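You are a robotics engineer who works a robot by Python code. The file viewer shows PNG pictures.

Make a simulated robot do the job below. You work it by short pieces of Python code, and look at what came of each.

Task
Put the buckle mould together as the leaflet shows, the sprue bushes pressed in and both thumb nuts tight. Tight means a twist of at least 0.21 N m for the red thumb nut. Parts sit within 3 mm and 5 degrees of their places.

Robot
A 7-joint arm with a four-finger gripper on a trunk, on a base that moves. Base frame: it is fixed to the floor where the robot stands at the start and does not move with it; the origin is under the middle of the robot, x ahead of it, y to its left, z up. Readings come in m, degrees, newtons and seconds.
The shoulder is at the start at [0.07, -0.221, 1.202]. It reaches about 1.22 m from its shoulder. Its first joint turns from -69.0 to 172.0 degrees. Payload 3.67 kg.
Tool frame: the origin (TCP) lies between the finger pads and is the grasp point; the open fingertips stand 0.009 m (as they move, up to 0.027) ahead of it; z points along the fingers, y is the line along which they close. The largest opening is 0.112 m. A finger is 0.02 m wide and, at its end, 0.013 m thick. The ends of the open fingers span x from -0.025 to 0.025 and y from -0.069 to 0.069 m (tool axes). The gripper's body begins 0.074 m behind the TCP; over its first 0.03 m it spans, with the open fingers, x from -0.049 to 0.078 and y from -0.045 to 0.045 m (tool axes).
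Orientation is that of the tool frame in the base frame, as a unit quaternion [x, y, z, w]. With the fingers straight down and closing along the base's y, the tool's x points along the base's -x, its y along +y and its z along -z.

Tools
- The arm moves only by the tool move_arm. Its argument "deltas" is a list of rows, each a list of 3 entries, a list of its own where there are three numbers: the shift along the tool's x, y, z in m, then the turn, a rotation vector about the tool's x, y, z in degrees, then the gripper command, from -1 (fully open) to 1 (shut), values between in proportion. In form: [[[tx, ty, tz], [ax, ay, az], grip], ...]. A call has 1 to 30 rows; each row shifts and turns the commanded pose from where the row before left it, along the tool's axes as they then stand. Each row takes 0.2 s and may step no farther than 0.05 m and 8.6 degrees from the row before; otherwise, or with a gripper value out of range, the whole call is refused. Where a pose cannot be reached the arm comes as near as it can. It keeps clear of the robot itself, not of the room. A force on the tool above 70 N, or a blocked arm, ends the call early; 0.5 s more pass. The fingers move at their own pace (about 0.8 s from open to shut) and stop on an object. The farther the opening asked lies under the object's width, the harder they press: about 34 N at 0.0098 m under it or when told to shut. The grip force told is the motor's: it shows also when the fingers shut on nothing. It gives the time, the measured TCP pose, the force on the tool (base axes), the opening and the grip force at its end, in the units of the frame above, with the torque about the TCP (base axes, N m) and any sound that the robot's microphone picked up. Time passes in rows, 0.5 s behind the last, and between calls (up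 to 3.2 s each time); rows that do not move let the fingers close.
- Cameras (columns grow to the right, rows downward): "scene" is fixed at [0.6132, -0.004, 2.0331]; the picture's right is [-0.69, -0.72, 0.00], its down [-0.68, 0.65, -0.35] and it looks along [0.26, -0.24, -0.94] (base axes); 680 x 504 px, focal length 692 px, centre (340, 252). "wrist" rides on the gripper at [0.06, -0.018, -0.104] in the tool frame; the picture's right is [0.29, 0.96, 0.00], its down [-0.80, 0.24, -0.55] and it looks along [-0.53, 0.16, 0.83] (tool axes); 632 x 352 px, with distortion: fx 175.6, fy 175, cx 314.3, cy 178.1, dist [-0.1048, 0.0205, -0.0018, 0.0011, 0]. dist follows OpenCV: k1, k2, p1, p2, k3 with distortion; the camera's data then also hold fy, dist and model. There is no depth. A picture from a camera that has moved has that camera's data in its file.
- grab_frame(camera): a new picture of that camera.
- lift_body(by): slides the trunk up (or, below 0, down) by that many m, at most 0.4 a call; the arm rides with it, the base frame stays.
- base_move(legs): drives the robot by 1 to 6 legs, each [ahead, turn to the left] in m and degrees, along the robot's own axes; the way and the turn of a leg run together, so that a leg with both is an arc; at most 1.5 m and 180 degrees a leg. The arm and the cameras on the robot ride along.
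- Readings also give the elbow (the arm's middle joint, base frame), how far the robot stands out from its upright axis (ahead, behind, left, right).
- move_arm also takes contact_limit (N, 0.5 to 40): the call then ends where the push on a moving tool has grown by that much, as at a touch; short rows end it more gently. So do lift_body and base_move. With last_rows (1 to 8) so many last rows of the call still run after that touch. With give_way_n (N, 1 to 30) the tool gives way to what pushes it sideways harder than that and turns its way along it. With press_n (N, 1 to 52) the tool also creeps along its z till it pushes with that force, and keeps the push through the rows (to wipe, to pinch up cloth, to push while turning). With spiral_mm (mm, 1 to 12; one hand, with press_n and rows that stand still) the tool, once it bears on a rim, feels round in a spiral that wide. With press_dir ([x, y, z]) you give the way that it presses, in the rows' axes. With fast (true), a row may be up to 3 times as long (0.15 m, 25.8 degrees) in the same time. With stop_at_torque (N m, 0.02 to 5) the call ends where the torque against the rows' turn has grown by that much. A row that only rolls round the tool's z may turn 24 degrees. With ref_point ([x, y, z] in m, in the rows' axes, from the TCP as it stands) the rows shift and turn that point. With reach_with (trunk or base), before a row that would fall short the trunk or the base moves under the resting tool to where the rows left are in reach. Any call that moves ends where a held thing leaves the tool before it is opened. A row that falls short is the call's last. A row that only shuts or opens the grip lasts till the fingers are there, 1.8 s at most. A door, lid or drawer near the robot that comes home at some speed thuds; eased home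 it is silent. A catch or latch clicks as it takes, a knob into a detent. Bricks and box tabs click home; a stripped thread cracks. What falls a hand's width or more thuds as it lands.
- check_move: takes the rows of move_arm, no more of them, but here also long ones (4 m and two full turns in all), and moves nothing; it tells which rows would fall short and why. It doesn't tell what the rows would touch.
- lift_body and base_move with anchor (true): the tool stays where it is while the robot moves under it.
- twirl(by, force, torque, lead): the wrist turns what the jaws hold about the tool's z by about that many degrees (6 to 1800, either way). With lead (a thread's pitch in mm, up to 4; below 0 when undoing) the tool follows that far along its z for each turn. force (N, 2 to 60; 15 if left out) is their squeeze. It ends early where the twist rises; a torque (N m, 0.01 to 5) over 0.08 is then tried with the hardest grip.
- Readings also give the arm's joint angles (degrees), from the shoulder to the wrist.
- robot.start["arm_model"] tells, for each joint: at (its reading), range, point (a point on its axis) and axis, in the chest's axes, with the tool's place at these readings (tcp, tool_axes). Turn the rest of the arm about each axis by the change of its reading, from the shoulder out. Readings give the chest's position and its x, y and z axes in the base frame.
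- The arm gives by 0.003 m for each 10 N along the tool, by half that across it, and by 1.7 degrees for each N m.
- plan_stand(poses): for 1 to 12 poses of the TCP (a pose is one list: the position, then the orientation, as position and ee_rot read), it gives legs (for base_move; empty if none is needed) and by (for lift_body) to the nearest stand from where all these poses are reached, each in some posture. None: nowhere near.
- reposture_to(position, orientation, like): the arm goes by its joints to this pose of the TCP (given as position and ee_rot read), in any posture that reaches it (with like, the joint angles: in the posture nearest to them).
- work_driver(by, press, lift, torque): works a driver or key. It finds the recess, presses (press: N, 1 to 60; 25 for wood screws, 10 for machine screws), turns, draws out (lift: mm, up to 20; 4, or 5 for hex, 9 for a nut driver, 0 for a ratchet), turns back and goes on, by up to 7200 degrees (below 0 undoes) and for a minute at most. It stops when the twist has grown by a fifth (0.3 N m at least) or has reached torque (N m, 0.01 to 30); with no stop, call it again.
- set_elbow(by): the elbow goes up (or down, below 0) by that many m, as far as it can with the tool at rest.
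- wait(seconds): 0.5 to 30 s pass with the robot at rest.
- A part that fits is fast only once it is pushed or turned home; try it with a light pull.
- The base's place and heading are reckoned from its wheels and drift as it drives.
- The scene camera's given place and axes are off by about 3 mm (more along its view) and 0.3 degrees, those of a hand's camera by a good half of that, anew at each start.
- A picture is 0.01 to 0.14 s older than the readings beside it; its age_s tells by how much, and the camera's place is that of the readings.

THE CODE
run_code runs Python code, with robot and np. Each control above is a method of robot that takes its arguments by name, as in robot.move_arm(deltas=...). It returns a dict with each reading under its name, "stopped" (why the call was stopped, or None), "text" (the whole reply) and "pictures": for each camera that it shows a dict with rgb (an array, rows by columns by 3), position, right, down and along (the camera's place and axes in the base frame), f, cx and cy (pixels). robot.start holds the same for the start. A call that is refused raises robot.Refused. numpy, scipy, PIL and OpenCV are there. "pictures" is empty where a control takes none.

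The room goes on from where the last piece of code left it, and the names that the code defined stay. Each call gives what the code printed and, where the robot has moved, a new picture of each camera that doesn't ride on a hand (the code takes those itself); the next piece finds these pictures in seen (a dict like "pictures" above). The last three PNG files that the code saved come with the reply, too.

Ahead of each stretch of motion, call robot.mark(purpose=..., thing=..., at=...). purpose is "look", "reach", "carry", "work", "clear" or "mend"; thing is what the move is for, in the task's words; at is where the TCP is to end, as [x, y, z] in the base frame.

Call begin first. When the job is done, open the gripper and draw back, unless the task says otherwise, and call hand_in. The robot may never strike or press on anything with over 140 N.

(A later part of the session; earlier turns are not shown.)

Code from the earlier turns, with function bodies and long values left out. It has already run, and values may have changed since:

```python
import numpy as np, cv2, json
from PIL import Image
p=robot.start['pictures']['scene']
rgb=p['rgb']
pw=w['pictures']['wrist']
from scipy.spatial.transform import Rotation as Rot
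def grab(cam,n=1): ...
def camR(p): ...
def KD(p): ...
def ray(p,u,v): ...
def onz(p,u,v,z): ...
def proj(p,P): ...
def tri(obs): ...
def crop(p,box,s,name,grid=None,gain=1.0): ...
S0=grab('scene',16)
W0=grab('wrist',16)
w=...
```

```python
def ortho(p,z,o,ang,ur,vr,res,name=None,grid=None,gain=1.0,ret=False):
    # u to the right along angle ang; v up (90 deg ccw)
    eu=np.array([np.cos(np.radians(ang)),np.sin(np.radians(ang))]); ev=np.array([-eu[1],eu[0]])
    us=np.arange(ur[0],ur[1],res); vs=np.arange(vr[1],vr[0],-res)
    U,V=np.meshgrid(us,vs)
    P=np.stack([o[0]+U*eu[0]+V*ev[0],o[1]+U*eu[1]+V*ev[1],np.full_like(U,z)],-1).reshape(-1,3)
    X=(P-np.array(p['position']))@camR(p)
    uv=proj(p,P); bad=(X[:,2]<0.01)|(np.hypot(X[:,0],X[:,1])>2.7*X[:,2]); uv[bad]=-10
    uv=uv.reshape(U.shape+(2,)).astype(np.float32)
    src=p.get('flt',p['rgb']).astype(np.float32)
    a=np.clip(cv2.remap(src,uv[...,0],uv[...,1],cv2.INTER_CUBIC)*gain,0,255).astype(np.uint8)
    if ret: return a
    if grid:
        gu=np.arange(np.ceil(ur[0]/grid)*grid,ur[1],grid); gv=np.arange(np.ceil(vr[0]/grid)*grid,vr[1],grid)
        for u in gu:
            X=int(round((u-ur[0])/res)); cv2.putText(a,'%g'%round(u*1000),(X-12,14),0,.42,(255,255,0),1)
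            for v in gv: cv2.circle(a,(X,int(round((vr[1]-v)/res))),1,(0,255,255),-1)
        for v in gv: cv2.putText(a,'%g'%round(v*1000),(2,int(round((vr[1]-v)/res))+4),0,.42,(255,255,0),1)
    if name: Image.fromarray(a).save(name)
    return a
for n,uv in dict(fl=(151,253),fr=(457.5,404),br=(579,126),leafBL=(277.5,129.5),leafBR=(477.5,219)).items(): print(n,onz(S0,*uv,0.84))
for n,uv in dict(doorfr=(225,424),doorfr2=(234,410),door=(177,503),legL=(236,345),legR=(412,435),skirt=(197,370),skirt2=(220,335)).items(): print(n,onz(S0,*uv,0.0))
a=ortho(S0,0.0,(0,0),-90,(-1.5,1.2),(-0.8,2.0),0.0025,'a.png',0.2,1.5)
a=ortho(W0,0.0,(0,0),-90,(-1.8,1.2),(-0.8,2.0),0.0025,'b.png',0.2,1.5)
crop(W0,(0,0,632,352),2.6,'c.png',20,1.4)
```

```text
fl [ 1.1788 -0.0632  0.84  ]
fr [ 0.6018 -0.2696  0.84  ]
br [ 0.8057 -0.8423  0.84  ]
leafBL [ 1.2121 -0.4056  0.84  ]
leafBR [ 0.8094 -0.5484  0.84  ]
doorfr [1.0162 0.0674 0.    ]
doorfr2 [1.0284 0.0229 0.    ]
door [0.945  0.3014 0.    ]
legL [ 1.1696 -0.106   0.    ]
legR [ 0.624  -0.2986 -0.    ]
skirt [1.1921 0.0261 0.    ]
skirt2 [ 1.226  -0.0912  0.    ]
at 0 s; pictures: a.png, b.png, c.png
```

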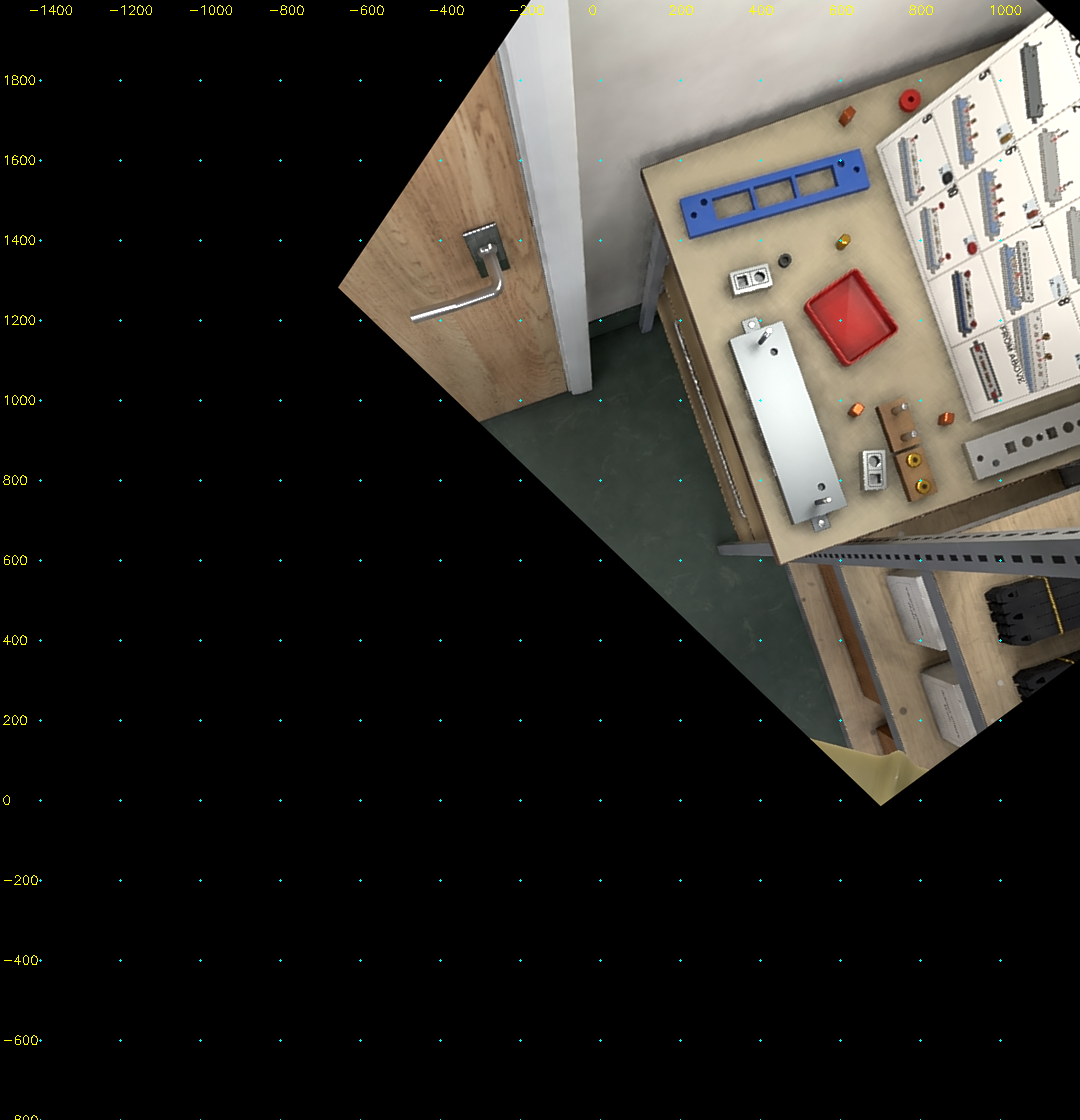

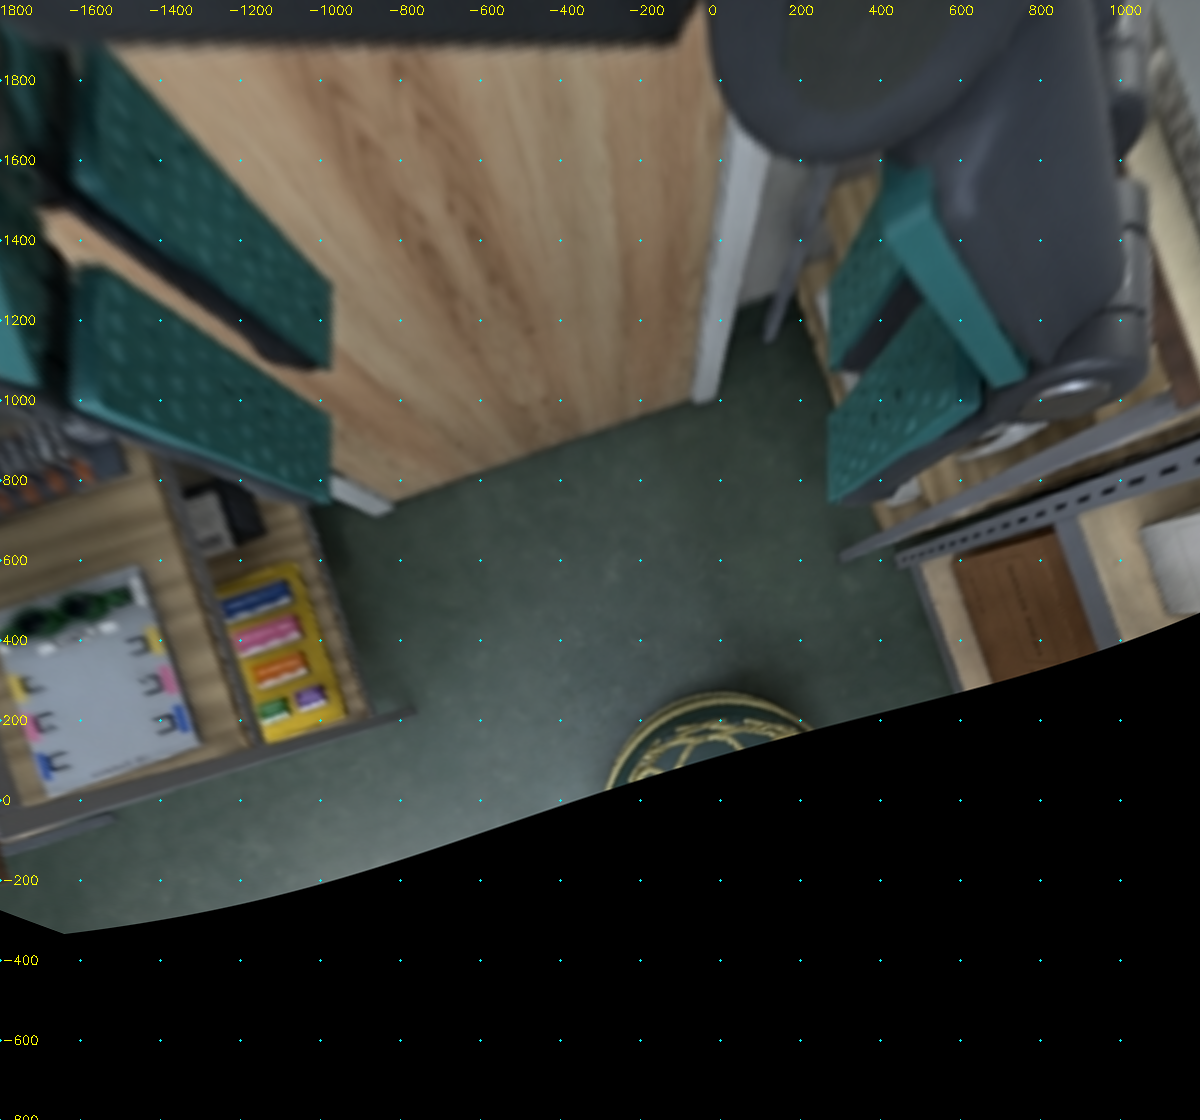

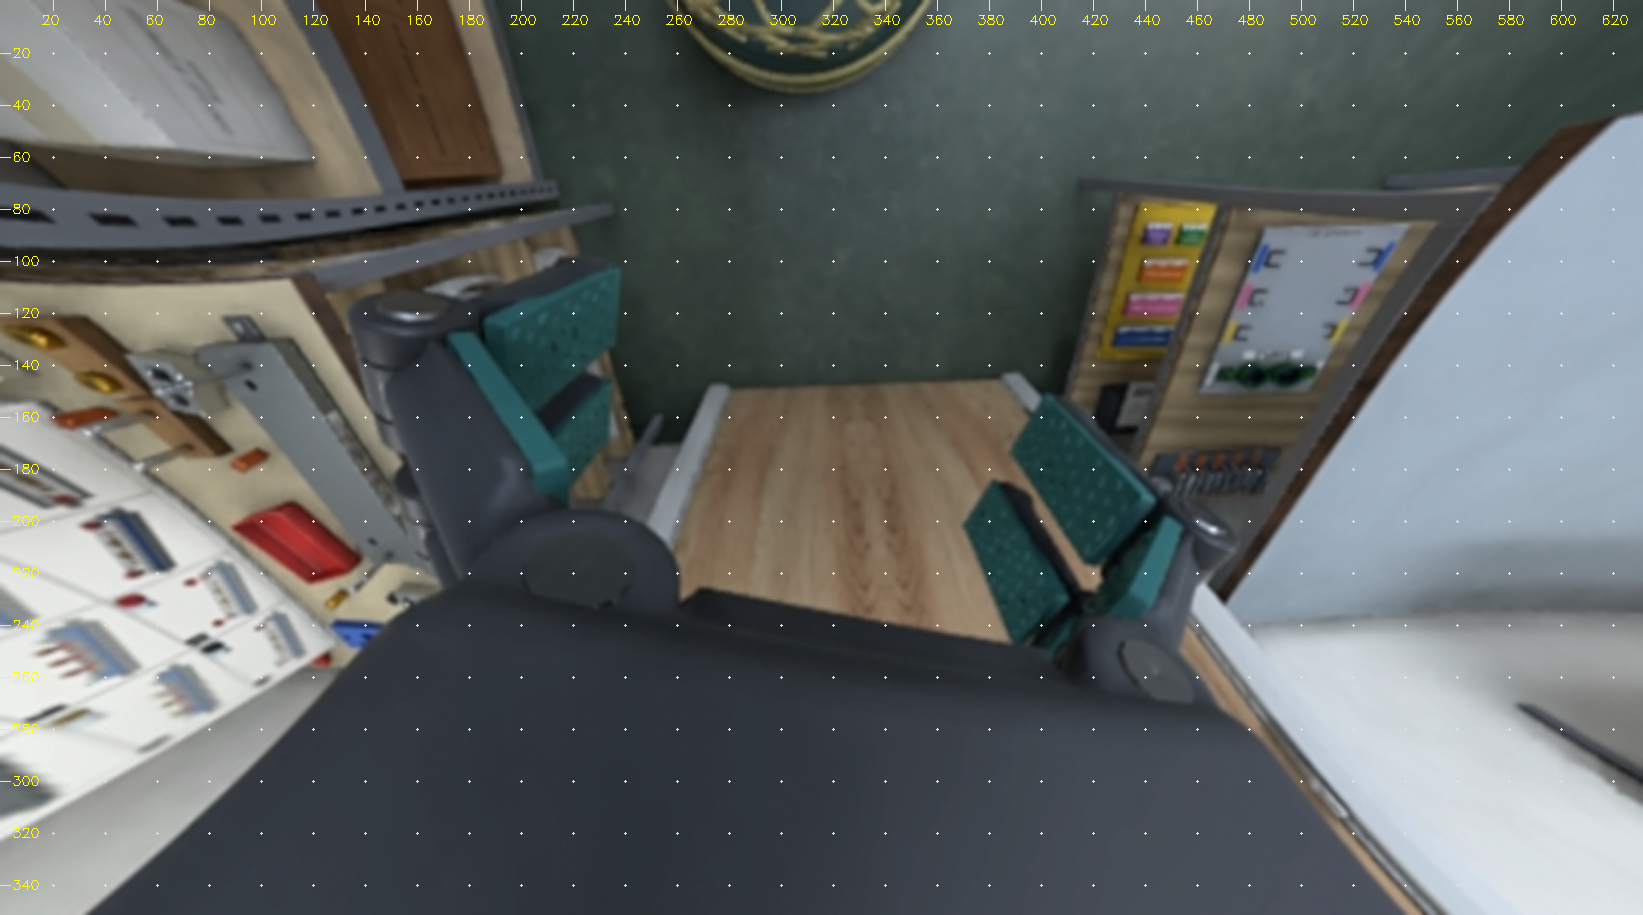

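```python
TH=19.7
ea=np.array([np.cos(np.radians(TH)),np.sin(np.radians(TH)),0]); eb=np.array([-ea[1],ea[0],0]); ez=np.array([0,0,1.])
def room(P): P=np.array(P); return np.array([P@ea,P@eb,P[2]])
def base(a,b,z): return a*ea+b*eb+z*ez
def ona(p,u,v,a):
    d=ray(p,u,v); o=np.array(p['position']); return o+d*(a-o@ea)/(d@ea)
def onb(p,u,v,b):
    d=ray(p,u,v); o=np.array(p['position']); return o+d*(b-o@eb)/(d@eb)
print('cam',room(S0['position']))
BR=room(onz(S0,477.5,219,.84));BL=room(onz(S0,277.5,129.5,.84));print(BR,BL)
print('left edge',room(ona(S0,304,0,BL[0])))
print('top right',room(ona(S0,545.5,74,BR[0])))
print('panel pts', tri([(S0,*(381.5,134)),(W0,49.5,230.5)]), room(tri([(S0,*(381.5,134)),(W0,49.5,230.5)])[0]))
print('panel pts', room(tri([(S0,*(343,70)),(W0,27,275)])[0]))
ortho(S0,0.84,(0,0),TH+180,(-1.15,-0.40),(0.40,1.12),0.0006,'a.png',0.05,1.3)
crop(S0,(190,260,480,450),5,'b.png',20,2.0)
crop(S0,(470,0,680,420),3,'c.png',20,1.5)
```

```text
cam [ 0.576  -0.2105  2.0331]
[ 0.5771 -0.7892  0.84  ] [ 1.0044 -0.7905  0.84  ]
left edge [ 1.0044 -0.927   1.0666]
top right [ 0.5771 -1.2271  0.7416]
panel pts (array([ 1.028 , -0.5135,  0.9222]), [array([3. , 0.1]), array([2.8, 0.9])]) [ 0.7948 -0.83    0.9222]
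panel pts [ 0.8969 -0.8749  0.9976]
at 0 s; pictures: a.png, b.png, c.png
```

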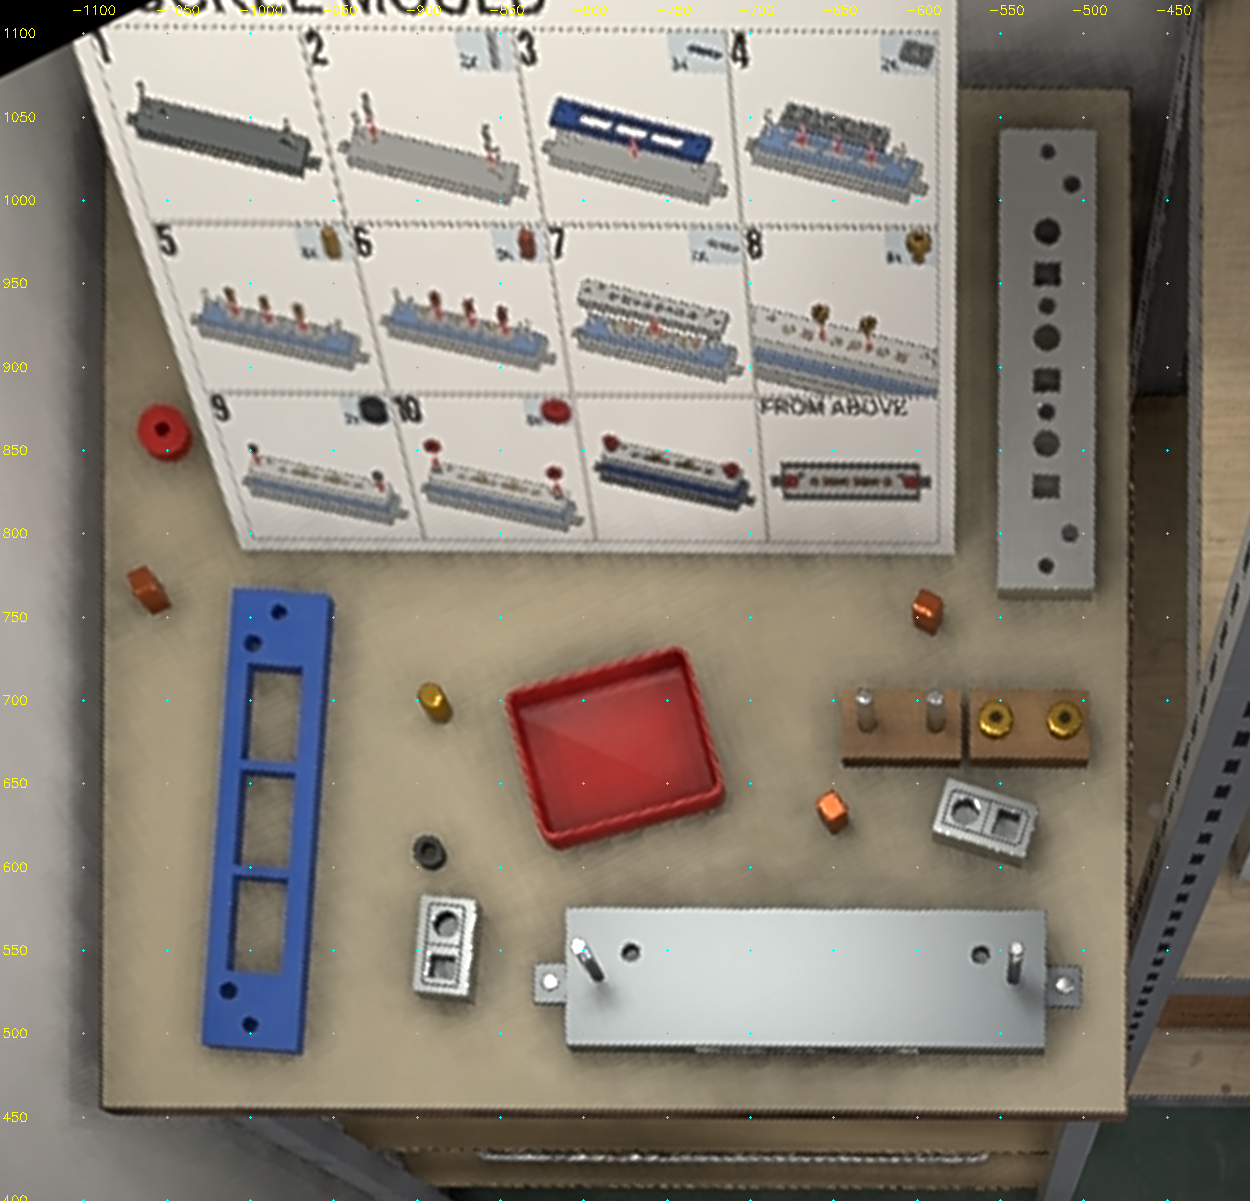

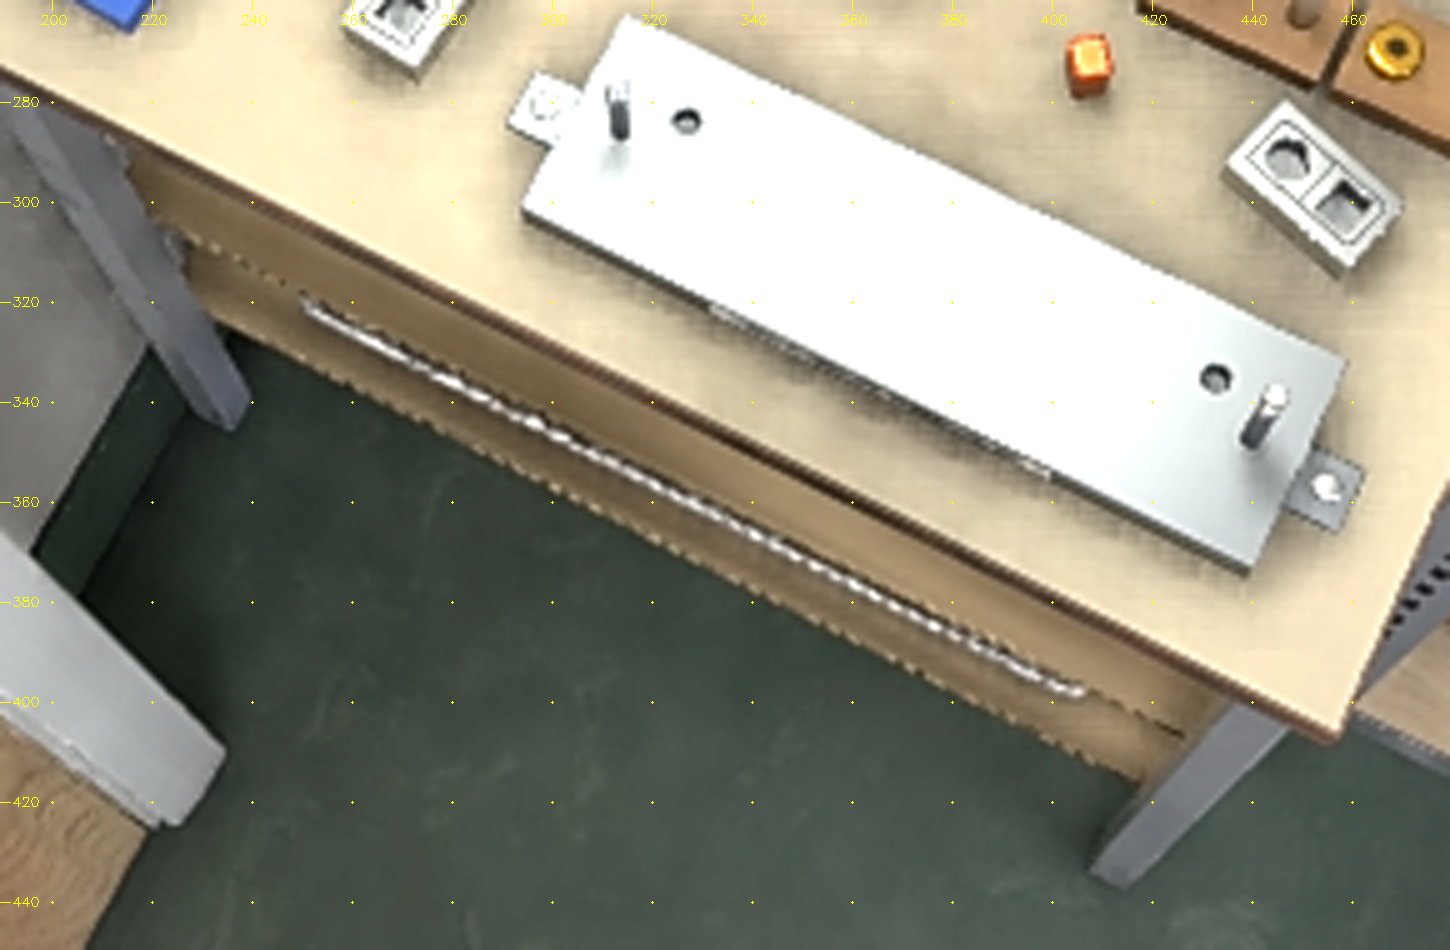

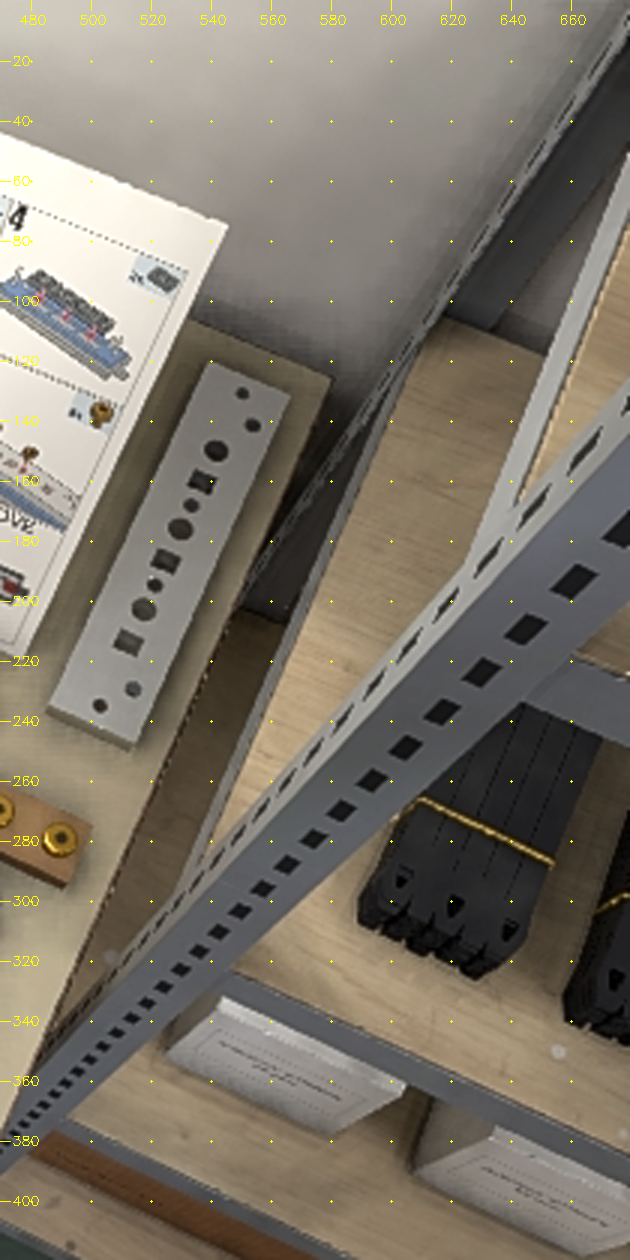

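```python
W0=grab('wrist',30)
crop(W0,(100,60,260,230),7,'a.png',20,1.8)
crop(W0,(400,30,632,352),4,'b.png',20,1.3)
crop(S0,(480,110,590,260),8,'c.png',20,1.6)
r=robot.check_move(deltas=[[[0,0,0.05],[0,0,0],-1]])
print(r)
def quat_down(yaw_x):  # tool x pointing to base angle yaw_x (deg), z down
    x=np.array([np.cos(np.radians(yaw_x)),np.sin(np.radians(yaw_x)),0]); z=np.array([0,0,-1.]); y=np.cross(z,x)
    return Rot.from_matrix(np.array([x,y,z]).T)
q=quat_down(TH+90).as_quat()
ps=[list(base(a,b,z))+list(q) for a,b,z in [(0.667,-0.525,0.87),(0.98,-0.62,0.85),(1.04,-0.85,0.85),(0.52,-0.89,0.85)]]
print(robot.plan_stand(poses=[[float(x) for x in p] for p in ps]))
print([m for m in dir(robot) if not m.startswith('_')])
```

```text
{'stopped': None, 'text': 'every row is in reach', 'every row is in reach': '', 'pictures': {}}
{'stopped': None, 'text': 'legs: [[0.0, -26.6], [0.3354, 0.0], [0.0, 41.6]]\nby: 0.0', 'legs': [[0.0, -26.6], [0.3354, 0.0], [0.0, 41.6]], 'by': 0.0, 'pictures': {}}
['Refused', 'start']
at 0 s; pictures: scene, a.png, b.png, c.png
```

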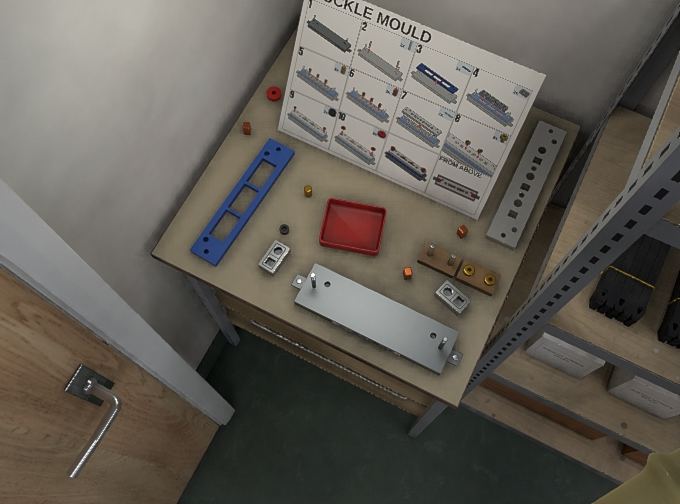

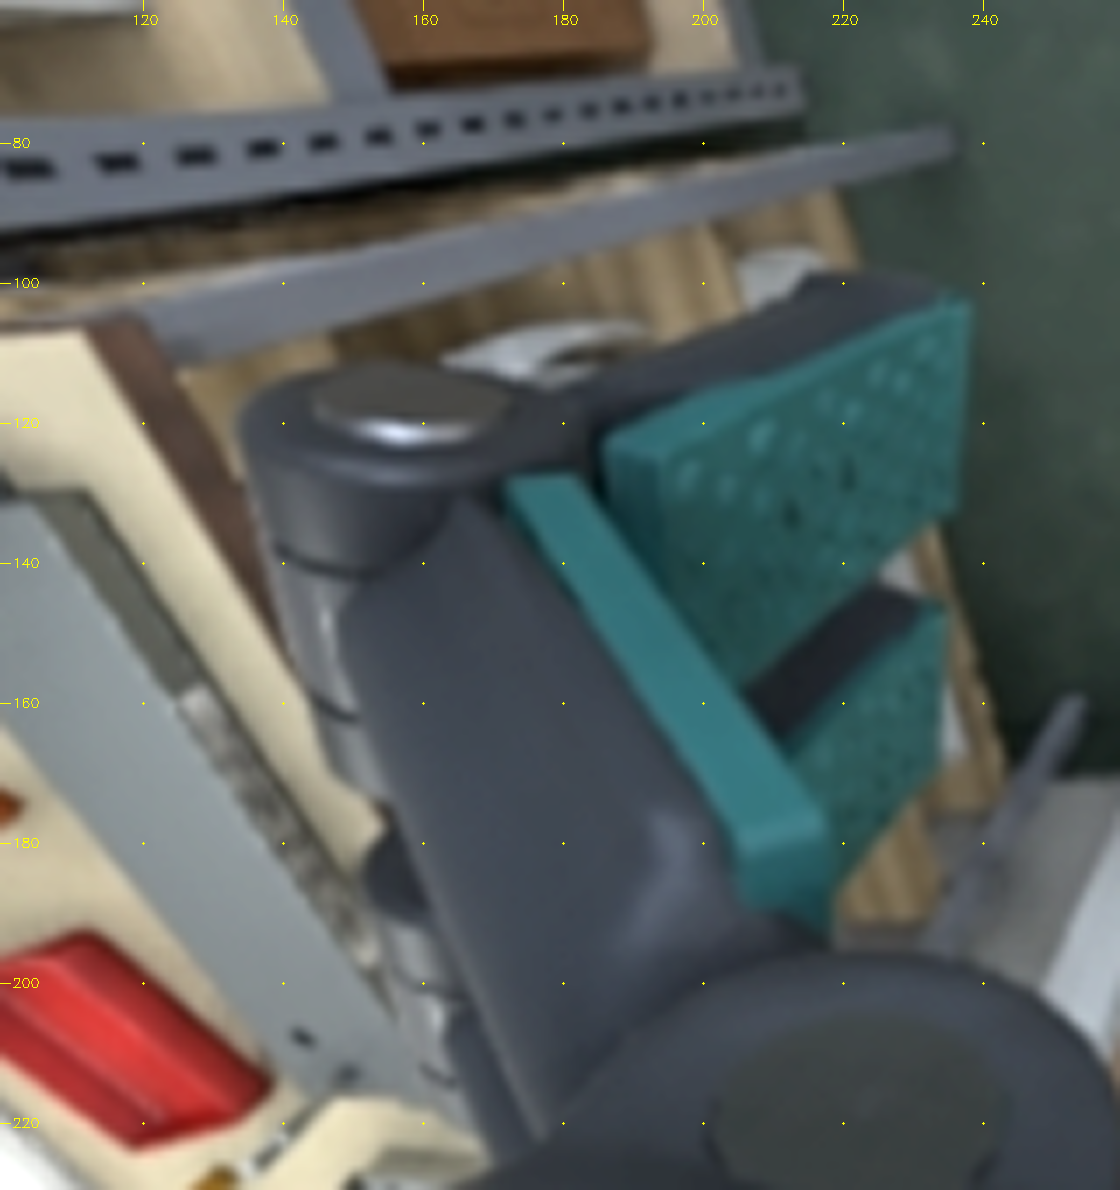

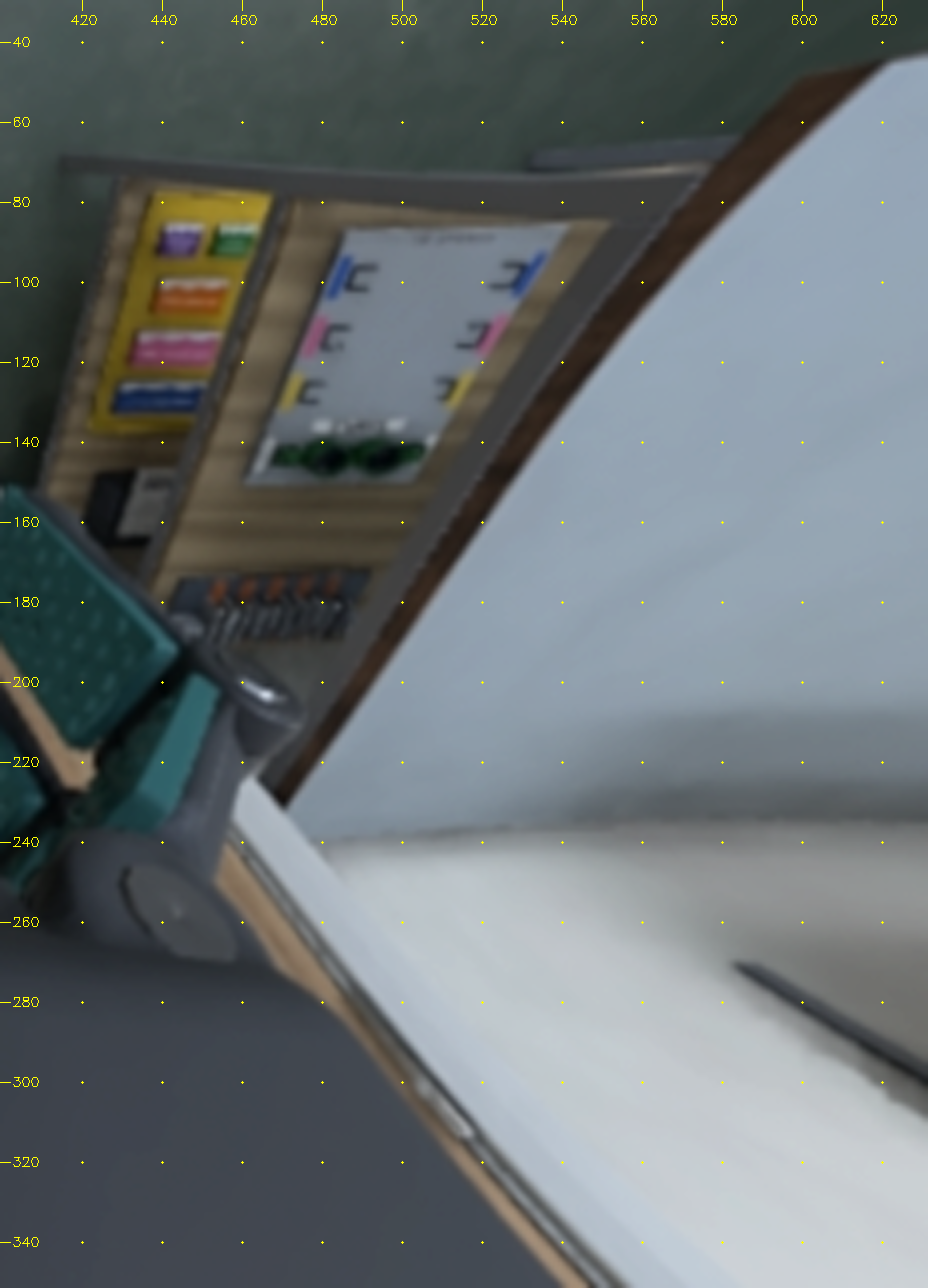

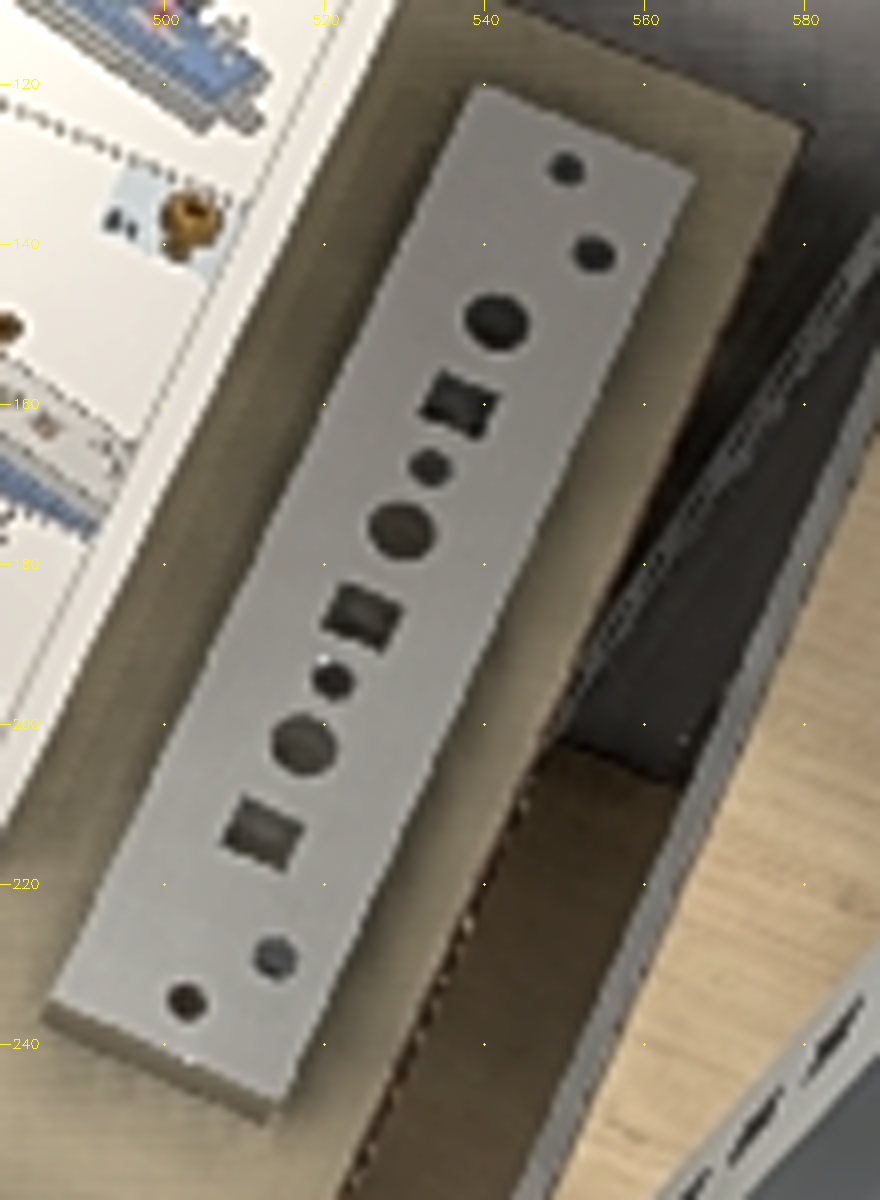

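```python
AM=robot.start['arm_model']
Q0=np.array(AM['at']); AX=np.array(AM['axis'],float); AX/=np.linalg.norm(AX,axis=1)[:,None]; PT=np.array(AM['point'],float)
RNG=np.array(AM['range']); TCP0=np.array(AM['tcp']); TA0=np.array(AM['tool_axes']).T
def rodr(w,t):
    K=np.array([[0,-w[2],w[1]],[w[2],0,-w[0]],[-w[1],w[0],0]]); return np.eye(3)+np.sin(t)*K+(1-np.cos(t))*K@K
def fk(q):
    R=np.eye(3);t=np.zeros(3);pts=[];axs=[]
    for i in range(7):
        pts.append(R@PT[i]+t);axs.append(R@AX[i])
        Ri=rodr(AX[i],np.radians(q[i]-Q0[i])); t=R@(PT[i]-Ri@PT[i])+t; R=R@Ri
    return R@TCP0+t,R@TA0,np.array(pts),np.array(axs)
def ik(p,R,q,it=60,w=None):
    q=np.array(q,float)
    for k in range(it):
        P,Rm,pts,axs=fk(q)
        e=np.r_[p-P,0.3*Rot.from_matrix(R@Rm.T).as_rotvec()]
        if np.linalg.norm(e)<1e-4: break
        J=np.r_[np.cross(axs,P-pts).T,0.3*axs.T]
        dq=J.T@np.linalg.solve(J@J.T+1e-4*np.eye(6),e)
        m=np.abs(dq).max(); dq*=min(1,0.3/m)
        q=np.clip(q+np.degrees(dq),RNG[:,0],RNG[:,1])
    return q,np.linalg.norm(e)
print(np.linalg.norm(PT[3]-PT[1]),np.linalg.norm(PT[5]-PT[3]))
# room boxes (a0,a1,b0,b1,z0,z1)
BOX={'rack':(-1,0.44,-1.2,-0.59,0,2.2),'wallL':(1.11,2,-2,2,0,3),'door':(0.972,2,-0.33,0.6,0,2.2),'handle':(0.90,1.0,-0.25,-0.05,0.98,1.12),'wallB':(-2,2,-2,-1.085,0,3),'table':(0.476,1.089,-1.065,-0.457,0,0.84)}
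def dbox(P,B):
    lo=np.array(B[0::2]);hi=np.array(B[1::2]); d=np.maximum(np.maximum(lo-P,P-hi),0); return np.linalg.norm(d,axis=-1)
LN=np.array([0,np.cos(np.radians(31)),np.sin(np.radians(31))]); LU=np.array([0,-LN[2],LN[1]])
def dleaf(P):
    Q=P-np.array([0,-0.79,0.84]); X=np.stack([Q[...,0],Q@LU,Q@LN],-1); return dbox(X,(0.577,1.005,0,0.345,-0.005,0))
def links(q,Rc,pc):
    P,Rm,pts,axs=fk(q); ch=[pts[1],pts[2],pts[3],pts[4],pts[5],P-0.10*Rm[:,2]]
    L=np.concatenate([np.linspace(ch[i],ch[i+1],6) for i in range(5)])
    return L@Rc.T+pc
def clear(L):
    d={k:dbox(L,B).min() for k,B in BOX.items()}; d['leaf']=dleaf(L).min(); k=min(d,key=d.get); return d[k],k
def Rz(a): return rodr(np.array([0,0,1.]),np.radians(a))
T=[(0.667,-0.525,0.89),(0.54,-0.525,0.92),(0.98,-0.62,0.86),(1.04,-0.85,0.86),(0.522,-0.89,0.87),(0.51,-0.68,0.88)]
def sols(p,R,Rc,pc,n=25,rng=np.random.default_rng(0)):
    out=[]
    for i in range(n):
        q,e=ik(Rc.T@(p-pc),Rc.T@R,np.clip(Q0+rng.normal(0,35,7),RNG[:,0],RNG[:,1]),30)
        if e<1e-3: out.append(q)
    return out
for a,b,h in [(0.55,-0.05,-20),(0.6,0.05,-20),(0.6,0.05,-45),(0.62,0.0,-60),(0.62,0.05,-90),(0.45,-0.05,-20),(0.45,-0.05,-45)]:
    Rc=Rz(h);pc=np.array([a,b,1.202]); print('stand',a,b,h)
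    for t in T:
        ss=sols(np.array(t),quat_down(90).as_matrix(),Rc,pc,14)
        if not ss: print('   ',t,'none');continue
        cs=[clear(links(q,Rc,pc)) for q in ss]; j=np.argmin([np.abs(q-Q0)[:6].sum() for q in ss])
        print('   ',t,len(ss),'best %.3f worst %.3f'%(max(c[0] for c in cs),min(c[0] for c in cs)),ss[j].round(),'%.3f %s'%cs[j])
```

```text
0.5213261838810707 0.4813873803913019
stand 0.55 -0.05 -20
    (0.667, -0.525, 0.89) none
    (0.54, -0.525, 0.92) none
    (0.98, -0.62, 0.86) 14 best 0.120 worst 0.023 [138.  29.  -2. 120. 124.  24. -78.] 0.120 table
    (1.04, -0.85, 0.86) 14 best 0.037 worst 0.036 [ 129.   48.    9.   89.  127.   47. -103.] 0.037 leaf
    (0.522, -0.89, 0.87) 8 best 0.055 worst 0.000 [ 103.  126.   72.  112.   80.   86. -122.] 0.000 rack
    (0.51, -0.68, 0.88) 11 best 0.070 worst 0.000 [ 168.   38.  -70.  140.  128.    1. -133.] 0.066 rack
stand 0.6 0.05 -20
    (0.667, -0.525, 0.89) none
    (0.54, -0.525, 0.92) none
    (0.98, -0.62, 0.86) 14 best 0.120 worst 0.006 [141.  35. -11. 115. 131.  25. -96.] 0.120 table
    (1.04, -0.85, 0.86) 14 best 0.037 worst 0.036 [ 128.   53.    8.   80.  129.   51. -115.] 0.037 leaf
    (0.522, -0.89, 0.87) 8 best 0.055 worst 0.000 [ 107.  123.   72.   97.   80.   88. -135.] 0.000 rack
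    (0.51, -0.68, 0.88) 10 best 0.070 worst 0.000 [ 122.  145.   72.  127.   70.  107. -127.] 0.000 rack
stand 0.6 0.05 -45
    (0.667, -0.525, 0.89) 14 best 0.150 worst 0.000 [ 145.   15.  -14.  139.  128.    4. -103.] 0.150 table
    (0.54, -0.525, 0.92) none
    (0.98, -0.62, 0.86) 14 best 0.120 worst 0.069 [121.  26.  28. 103. 118.  43. -87.] 0.120 table
    (1.04, -0.85, 0.86) 14 best 0.037 worst 0.036 [ 104.   29.   44.   63.  122.   62. -114.] 0.037 leaf
    (0.522, -0.89, 0.87) 14 best 0.000 worst 0.000 [ 145.   55.  -12.   93.  130.   44. -142.] 0.000 rack
    (0.51, -0.68, 0.88) 14 best 0.070 worst 0.000 [ 155.   39.  -31.  124.  127.   21. -131.] 0.000 rack
stand 0.62 0.0 -60
    (0.667, -0.525, 0.89) 14 best 0.150 worst 0.000 [ 142.    3.    1.  139.  131.    4. -102.] 0.150 table
    (0.54, -0.525, 0.92) none
    (0.98, -0.62, 0.86) 13 best 0.120 worst 0.055 [121.   5.  31. 101. 128.  38. -91.] 0.120 table
    (1.04, -0.85, 0.86) 14 best 0.037 worst 0.036 [ 104.    9.   41.   61.  130.   60. -115.] 0.037 leaf
    (0.522, -0.89, 0.87) 14 best 0.000 worst 0.000 [ 132.   42.    5.   95.  130.   42. -139.] 0.000 rack
    (0.51, -0.68, 0.88) 14 best 0.070 worst 0.000 [ 145.   30.  -12.  126.  124.   20. -124.] 0.000 rack
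stand 0.62 0.05 -90
    (0.667, -0.525, 0.89) 14 best 0.150 worst 0.057 [126.   5.  39. 118. 114.  37. -97.] 0.095 rack
    (0.54, -0.525, 0.92) 14 best 0.110 worst 0.080 [ 134.   14.   28.  125.  116.   33. -109.] 0.094 rack
    (0.98, -0.62, 0.86) 12 best 0.120 worst 0.120 [ 106.  -17.   54.   74.  120.   58. -103.] 0.120 table
    (1.04, -0.85, 0.86) none
    (0.522, -0.89, 0.87) 14 best 0.000 worst 0.000 [ 106.   12.   40.   64.  130.   59. -147.] 0.000 rack
    (0.51, -0.68, 0.88) 14 best 0.000 worst 0.000 [ 124.   16.   29.  104.  124.   40. -127.] 0.000 rack
stand 0.45 -0.05 -20
    (0.667, -0.525, 0.89) none
    (0.54, -0.525, 0.92) none
    (0.98, -0.62, 0.86) 14 best 0.120 worst 0.047 [129.  35.  14. 108. 118.  38. -73.] 0.120 table
    (1.04, -0.85, 0.86) 14 best 0.037 worst 0.036 [ 118.   43.   21.   76.  130.   53. -104.] 0.037 leaf
    (0.522, -0.89, 0.87) 12 best 0.055 worst 0.000 [ 104.  116.   69.  112.   81.   84. -113.] 0.000 rack
    (0.51, -0.68, 0.88) 14 best 0.070 worst 0.000 [ 160.   35.  -53.  139.  118.    2. -109.] 0.039 rack
stand 0.45 -0.05 -45
    (0.667, -0.525, 0.89) 14 best 0.139 worst 0.000 [120.  47.  42. 138.  86.  58. -51.] 0.000 rack
    (0.54, -0.525, 0.92) none
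    (0.98, -0.62, 0.86) 14 best 0.120 worst 0.024 [118.   8.  32.  93. 130.  42. -84.] 0.120 table
    (1.04, -0.85, 0.86) 14 best 0.037 worst 0.036 [ 102.   13.   40.   54.  132.   62. -110.] 0.037 leaf
    (0.522, -0.89, 0.87) 14 best 0.055 worst 0.000 [ 139.   41.   -6.  105.  131.   34. -125.] 0.000 rack
    (0.51, -0.68, 0.88) 14 best 0.000 worst 0.000 [146.  29. -12. 133. 110.  17. -93.] 0.000 rack
at 0 s; pictures: none, as the robot has not moved
```

```python
def toolcam(p,st):
    R=Rot.from_quat(st['ee_rot']).as_matrix(); P=np.array(st['position'])
    q=dict(p); q['position']=R.T@(np.array(p['position'])-P)
    for k in('right','down','along'): q[k]=R.T@np.array(p[k])
    return q
TC=toolcam(W0,robot.start); print({k:TC[k] for k in('position','right','down','along')})
def ony(p,u,v,y):
    d=ray(p,u,v); o=np.array(p['position']); return o+d*(y-o[1])/d[1]
for n,uv in dict(t1=(238,103),t2=(236.5,132),t3=(234.5,146),t4=(233.5,172),b1=(194.5,123.5),b2=(202,160)).items(): print(n,ony(TC,*uv,-0.056))
for n,uv in dict(t1=(402,151),t2=(388,173),t3=(382,185),t4=(370,202),b1=(440,192),b2=(420,216)).items(): print(n,ony(TC,*uv,0.056))
crop(W0,(350,130,500,290),8,'a.png',10,1.8)
def vert(p,foot,top,z):
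    F=onz(p,*foot,z); zs=np.arange(z,z+0.15,0.0005); uv=proj(p,[[F[0],F[1],k] for k in zs]); i=np.argmin(np.linalg.norm(uv-top,axis=1)); return room(F),zs[i]-z,uv[i]-top
print('studR',vert(S0,(439.9,347),(444.7,338.5),0.858))
print('studL',vert(S0,(313.4,286),(312.4,274.3),0.858))
print('pinL',vert(S0,(429.6,253),(431.7,245.5),0.858))
print('pinR',vert(S0,(449.8,262.6),(452.8,255.3),0.858))
print('brass',vert(S0,(307.7,193.5),(307.5,188),0.84))
print('holes',room(onz(S0,432.7,335.2,.858)),room(onz(S0,326.8,283.7,.858)))
```

```text
{'position': array([ 0.0593, -0.0166, -0.1049]), 'right': array([ 0.285 ,  0.9586, -0.0019]), 'down': array([-0.798 ,  0.2361, -0.5545]), 'along': array([-0.531 ,  0.1595,  0.8322])}
t1 [ 0.0277 -0.056   0.0074]
t2 [ 0.0079 -0.056   0.0086]
t3 [-0.0017 -0.056   0.0063]
t4 [-0.0242 -0.056   0.0069]
b1 [ 0.0289 -0.056  -0.0396]
b2 [ 0.01   -0.056  -0.0356]
t1 [0.0288 0.056  0.0038]
t2 [0.0095 0.056  0.0046]
t3 [-0.0009  0.056   0.003 ]
t4 [-0.0205  0.056   0.0047]
b1 [ 0.0285  0.056  -0.0419]
b2 [ 0.0118  0.056  -0.0421]
studR (array([ 0.5426, -0.5288,  0.858 ]), np.float64(0.06099999999999328), array([0.2108, 0.1153]))
studL (array([ 0.7885, -0.5292,  0.858 ]), np.float64(0.06399999999999295), array([-0.3562,  0.0645]))
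pinL (array([ 0.629 , -0.6794,  0.858 ]), np.float64(0.036999999999995925), array([0.4389, 0.0998]))
pinR (array([ 0.5889, -0.6787,  0.858 ]), np.float64(0.03749999999999587), array([0.1715, 0.0337]))
brass (array([ 0.8865, -0.6934,  0.84  ]), np.float64(0.023499999999997412), array([-0.3477,  0.0619]))
holes [ 0.5621 -0.5423  0.858 ] [ 0.7691 -0.5437  0.858 ]
at 0 s; pictures: a.png
```

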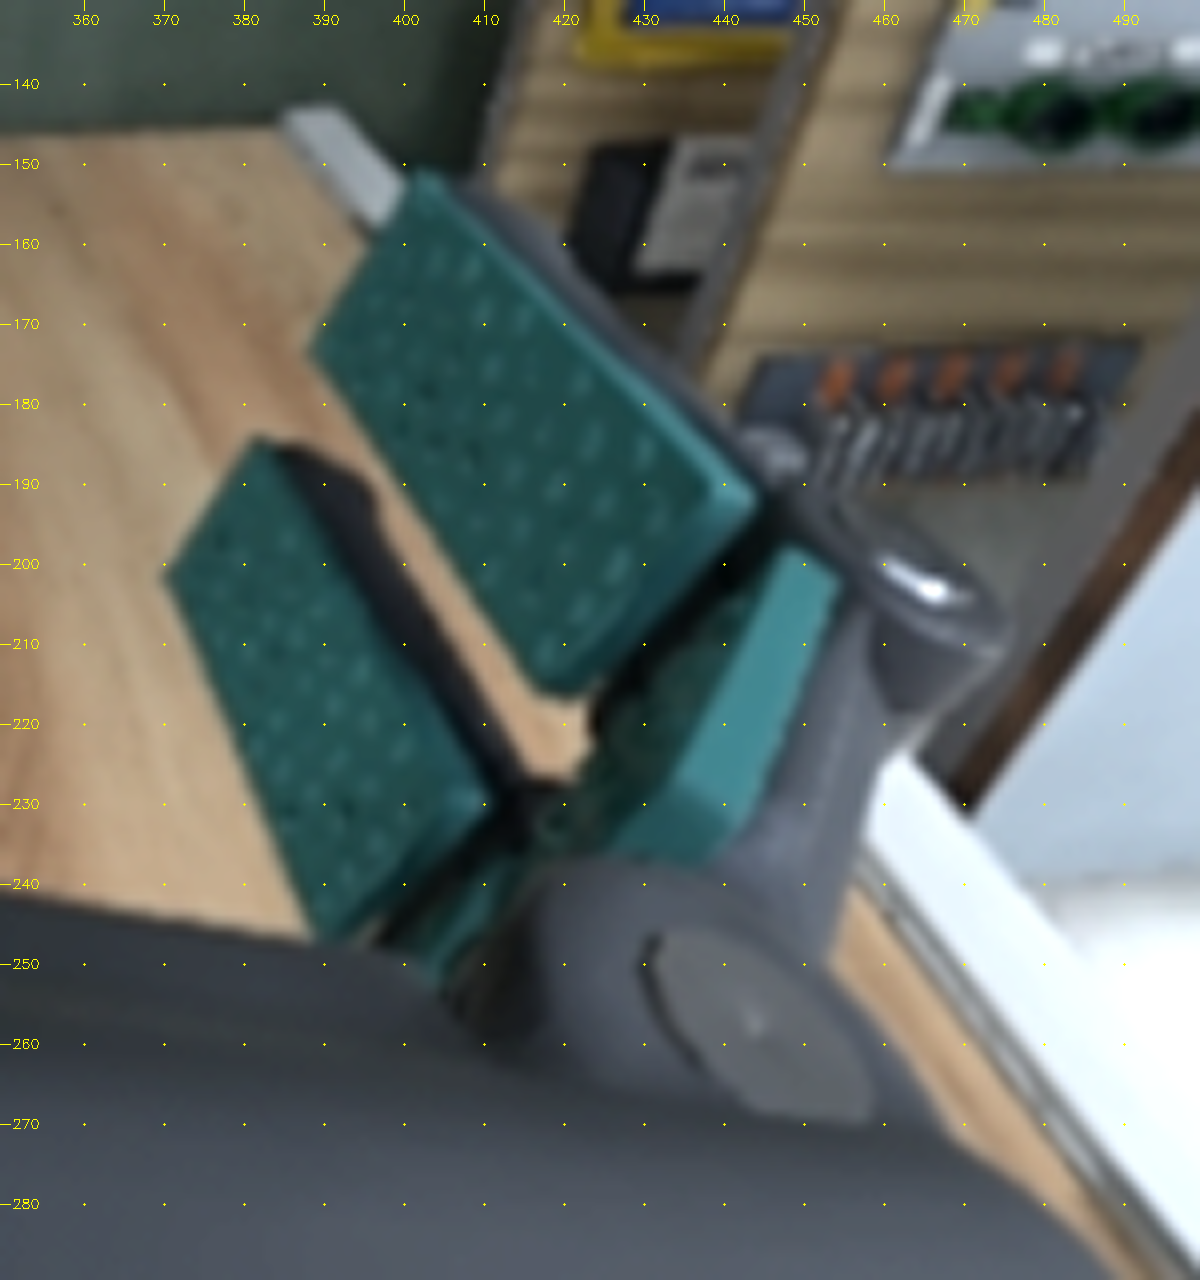

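```python
from scipy.spatial.transform import Slerp
ST=robot.start; GRIP=-1.0
RROOM=Rz(TH)
def pose(): return np.array(ST['position']),Rot.from_quat(ST['ee_rot'])
def Rdown(yaw,tilt=(0,0)):   # yaw of tool x in the room frame; tilt about tool x,y in degrees
    return quat_down(TH+yaw)*Rot.from_rotvec(np.radians([tilt[0],tilt[1],0]))
def gcmd(w): return float(np.clip(1-2*w/0.112,-1,1))
def show(r,full=False):
    global ST
    if 'position' in r: ST=r
    P,R=pose(); M=RROOM.T@R.as_matrix()
    print('t',r.get('time_s'),'stop:',r['stopped'],'| room',room(P),'yaw %.1f'%np.degrees(np.arctan2(M[1,0],M[0,0])),'z',M[:,2].round(3),'F',room(np.array(r['force'])).round(1),'T',room(np.array(r['ft_torque'])).round(2),'w',r['gripper_width'],'ff',r['finger_force'])
    print('   q',r['joint angles'],'elbow',room(r['elbow']).round(3),'chest z',r['chest position'][2])
    known=('time_s','position','ee_rot','force','ft_torque','gripper_width','finger_force','joint angles','elbow','trunk travel','robot x','stands out','chest')
    for l in r['text'].split('\n'):
        if full or not l.startswith(known): print('   >',l)
    return r
def mkrows(wps,v=0.035,w=7.0,start=None,ease=True,blend=0.0):
    # wps: list of (P base, Rot or None, grip or None)
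    P,R=start if start else pose(); g=GRIP
    Ps=[P];Rs=[R];gs=[g]
    for p,r,gg in wps:
        Ps.append(np.array(p,float) if p is not None else Ps[-1]); Rs.append(r if r is not None else Rs[-1]); gs.append(gg if gg is not None else gs[-1])
    vs=v if hasattr(v,'__len__') else [v]*len(wps)
    L=[max(np.linalg.norm(Ps[i+1]-Ps[i])/vs[i],np.degrees((Rs[i].inv()*Rs[i+1]).magnitude())/w,1e-3) for i in range(len(wps))]
    S=np.r_[0,np.cumsum(L)]; n=max(1,int(np.ceil(S[-1])))
    if ease and n>=3:
        n+=1; wt=np.ones(n); wt[0]=.55; wt[-1]=.45
    else: wt=np.ones(n)
    ss=np.cumsum(wt)/wt.sum()*S[-1]; ss[-1]=S[-1]
    sl=Slerp(S,Rot.concatenate(Rs)); rows=[]; Pp,Rp=P,R
    for s in ss:
        Pn=np.array([np.interp(s,S,[p[k] for p in Ps]) for k in range(3)]); Rn=sl(s)
        i=min(np.searchsorted(S,s-1e-9),len(S)-1)
        rows.append([[float(x) for x in Rp.inv().apply(Pn-Pp)],[float(x) for x in np.degrees((Rp.inv()*Rn).as_rotvec())],float(gs[max(i,1)])]); Pp,Rp=Pn,Rn
    return rows
def run(rows,**kw):
    global GRIP
    r=robot.move_arm(deltas=rows,**kw); GRIP=rows[-1][2]; return show(r)
def go(wps,v=0.035,w=7.0,**kw):
    rows=mkrows(wps,v,w); assert len(rows)<=30,len(rows)
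    c=robot.check_move(deltas=rows)
    if 'every row is in reach' not in c['text']: print('CHECK',c['text']); return None
    return run(rows,**kw)
def mark(purpose,thing,at): robot.mark(purpose=purpose,thing=thing,at=[round(float(x),4) for x in at])
mark('reach','guide pin',base(0.62,-0.5,1.0))
go([(base(0.63,0.03,1.0),Rdown(178),None)])
r=show(robot.base_move(legs=[[0,79]],anchor=True),True)
```

```text
t 1.9 stop: None | room [0.6282 0.0296 1.0016] yaw 178.0 z [-0.002  0.002 -1.   ] F [0.  0.1 0.1] T [ 0.01  0.04 -0.03] w 0.1118 ff 0.0
   q [121.6, -1.4, 60.9, 101.5, 120.4, 58.6, -111.9] elbow [ 0.433 -0.343  1.459] chest z 1.2008
   > joints allow a turn about the tool's z of: [120.0, -70.0]
t 10.2 stop: None | room [0.6299 0.0254 1.0014] yaw 177.8 z [ 0.     0.002 -1.   ] F [-0.1 -0.8 -0.3] T [-0.01 -0.01  0.  ] w 0.1118 ff 0.0
   q [150.9, 53.1, 18.7, 131.2, 106.3, 58.3, -92.4] elbow [ 0.562 -0.383  1.468] chest z 1.2016
   > time_s: 10.2
   > position: [0.5845, 0.2363, 1.0014]
   > ee_rot: [-0.152, 0.988, 0.001, 0.0]
   > force: [0.2, -0.8, -0.3]
   > ft_torque: [-0.01, -0.01, 0.0]
   > gripper_width: 0.1118
   > finger_force: 0.0
   > joint angles: [150.9, 53.1, 18.7, 131.2, 106.3, 58.3, -92.4]
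   > elbow: [0.6582, -0.171, 1.4675]
   > trunk travel left (down, up): [-0.649, 0.191]
   > robot x, y, heading: [-0.0006, 0.0015, 53.0]
   > stands out: [0.606, 0.28, 0.3, 0.73]
   > chest position: [0.0001, 0.0009, 1.2016]
   > chest axes: [[0.6017, 0.7987, -0.0001], [-0.7987, 0.6017, 0.0008], [0.0007, -0.0004, 1.0]]
   > cut short: leg 1
at 10 s; pictures: scene
```

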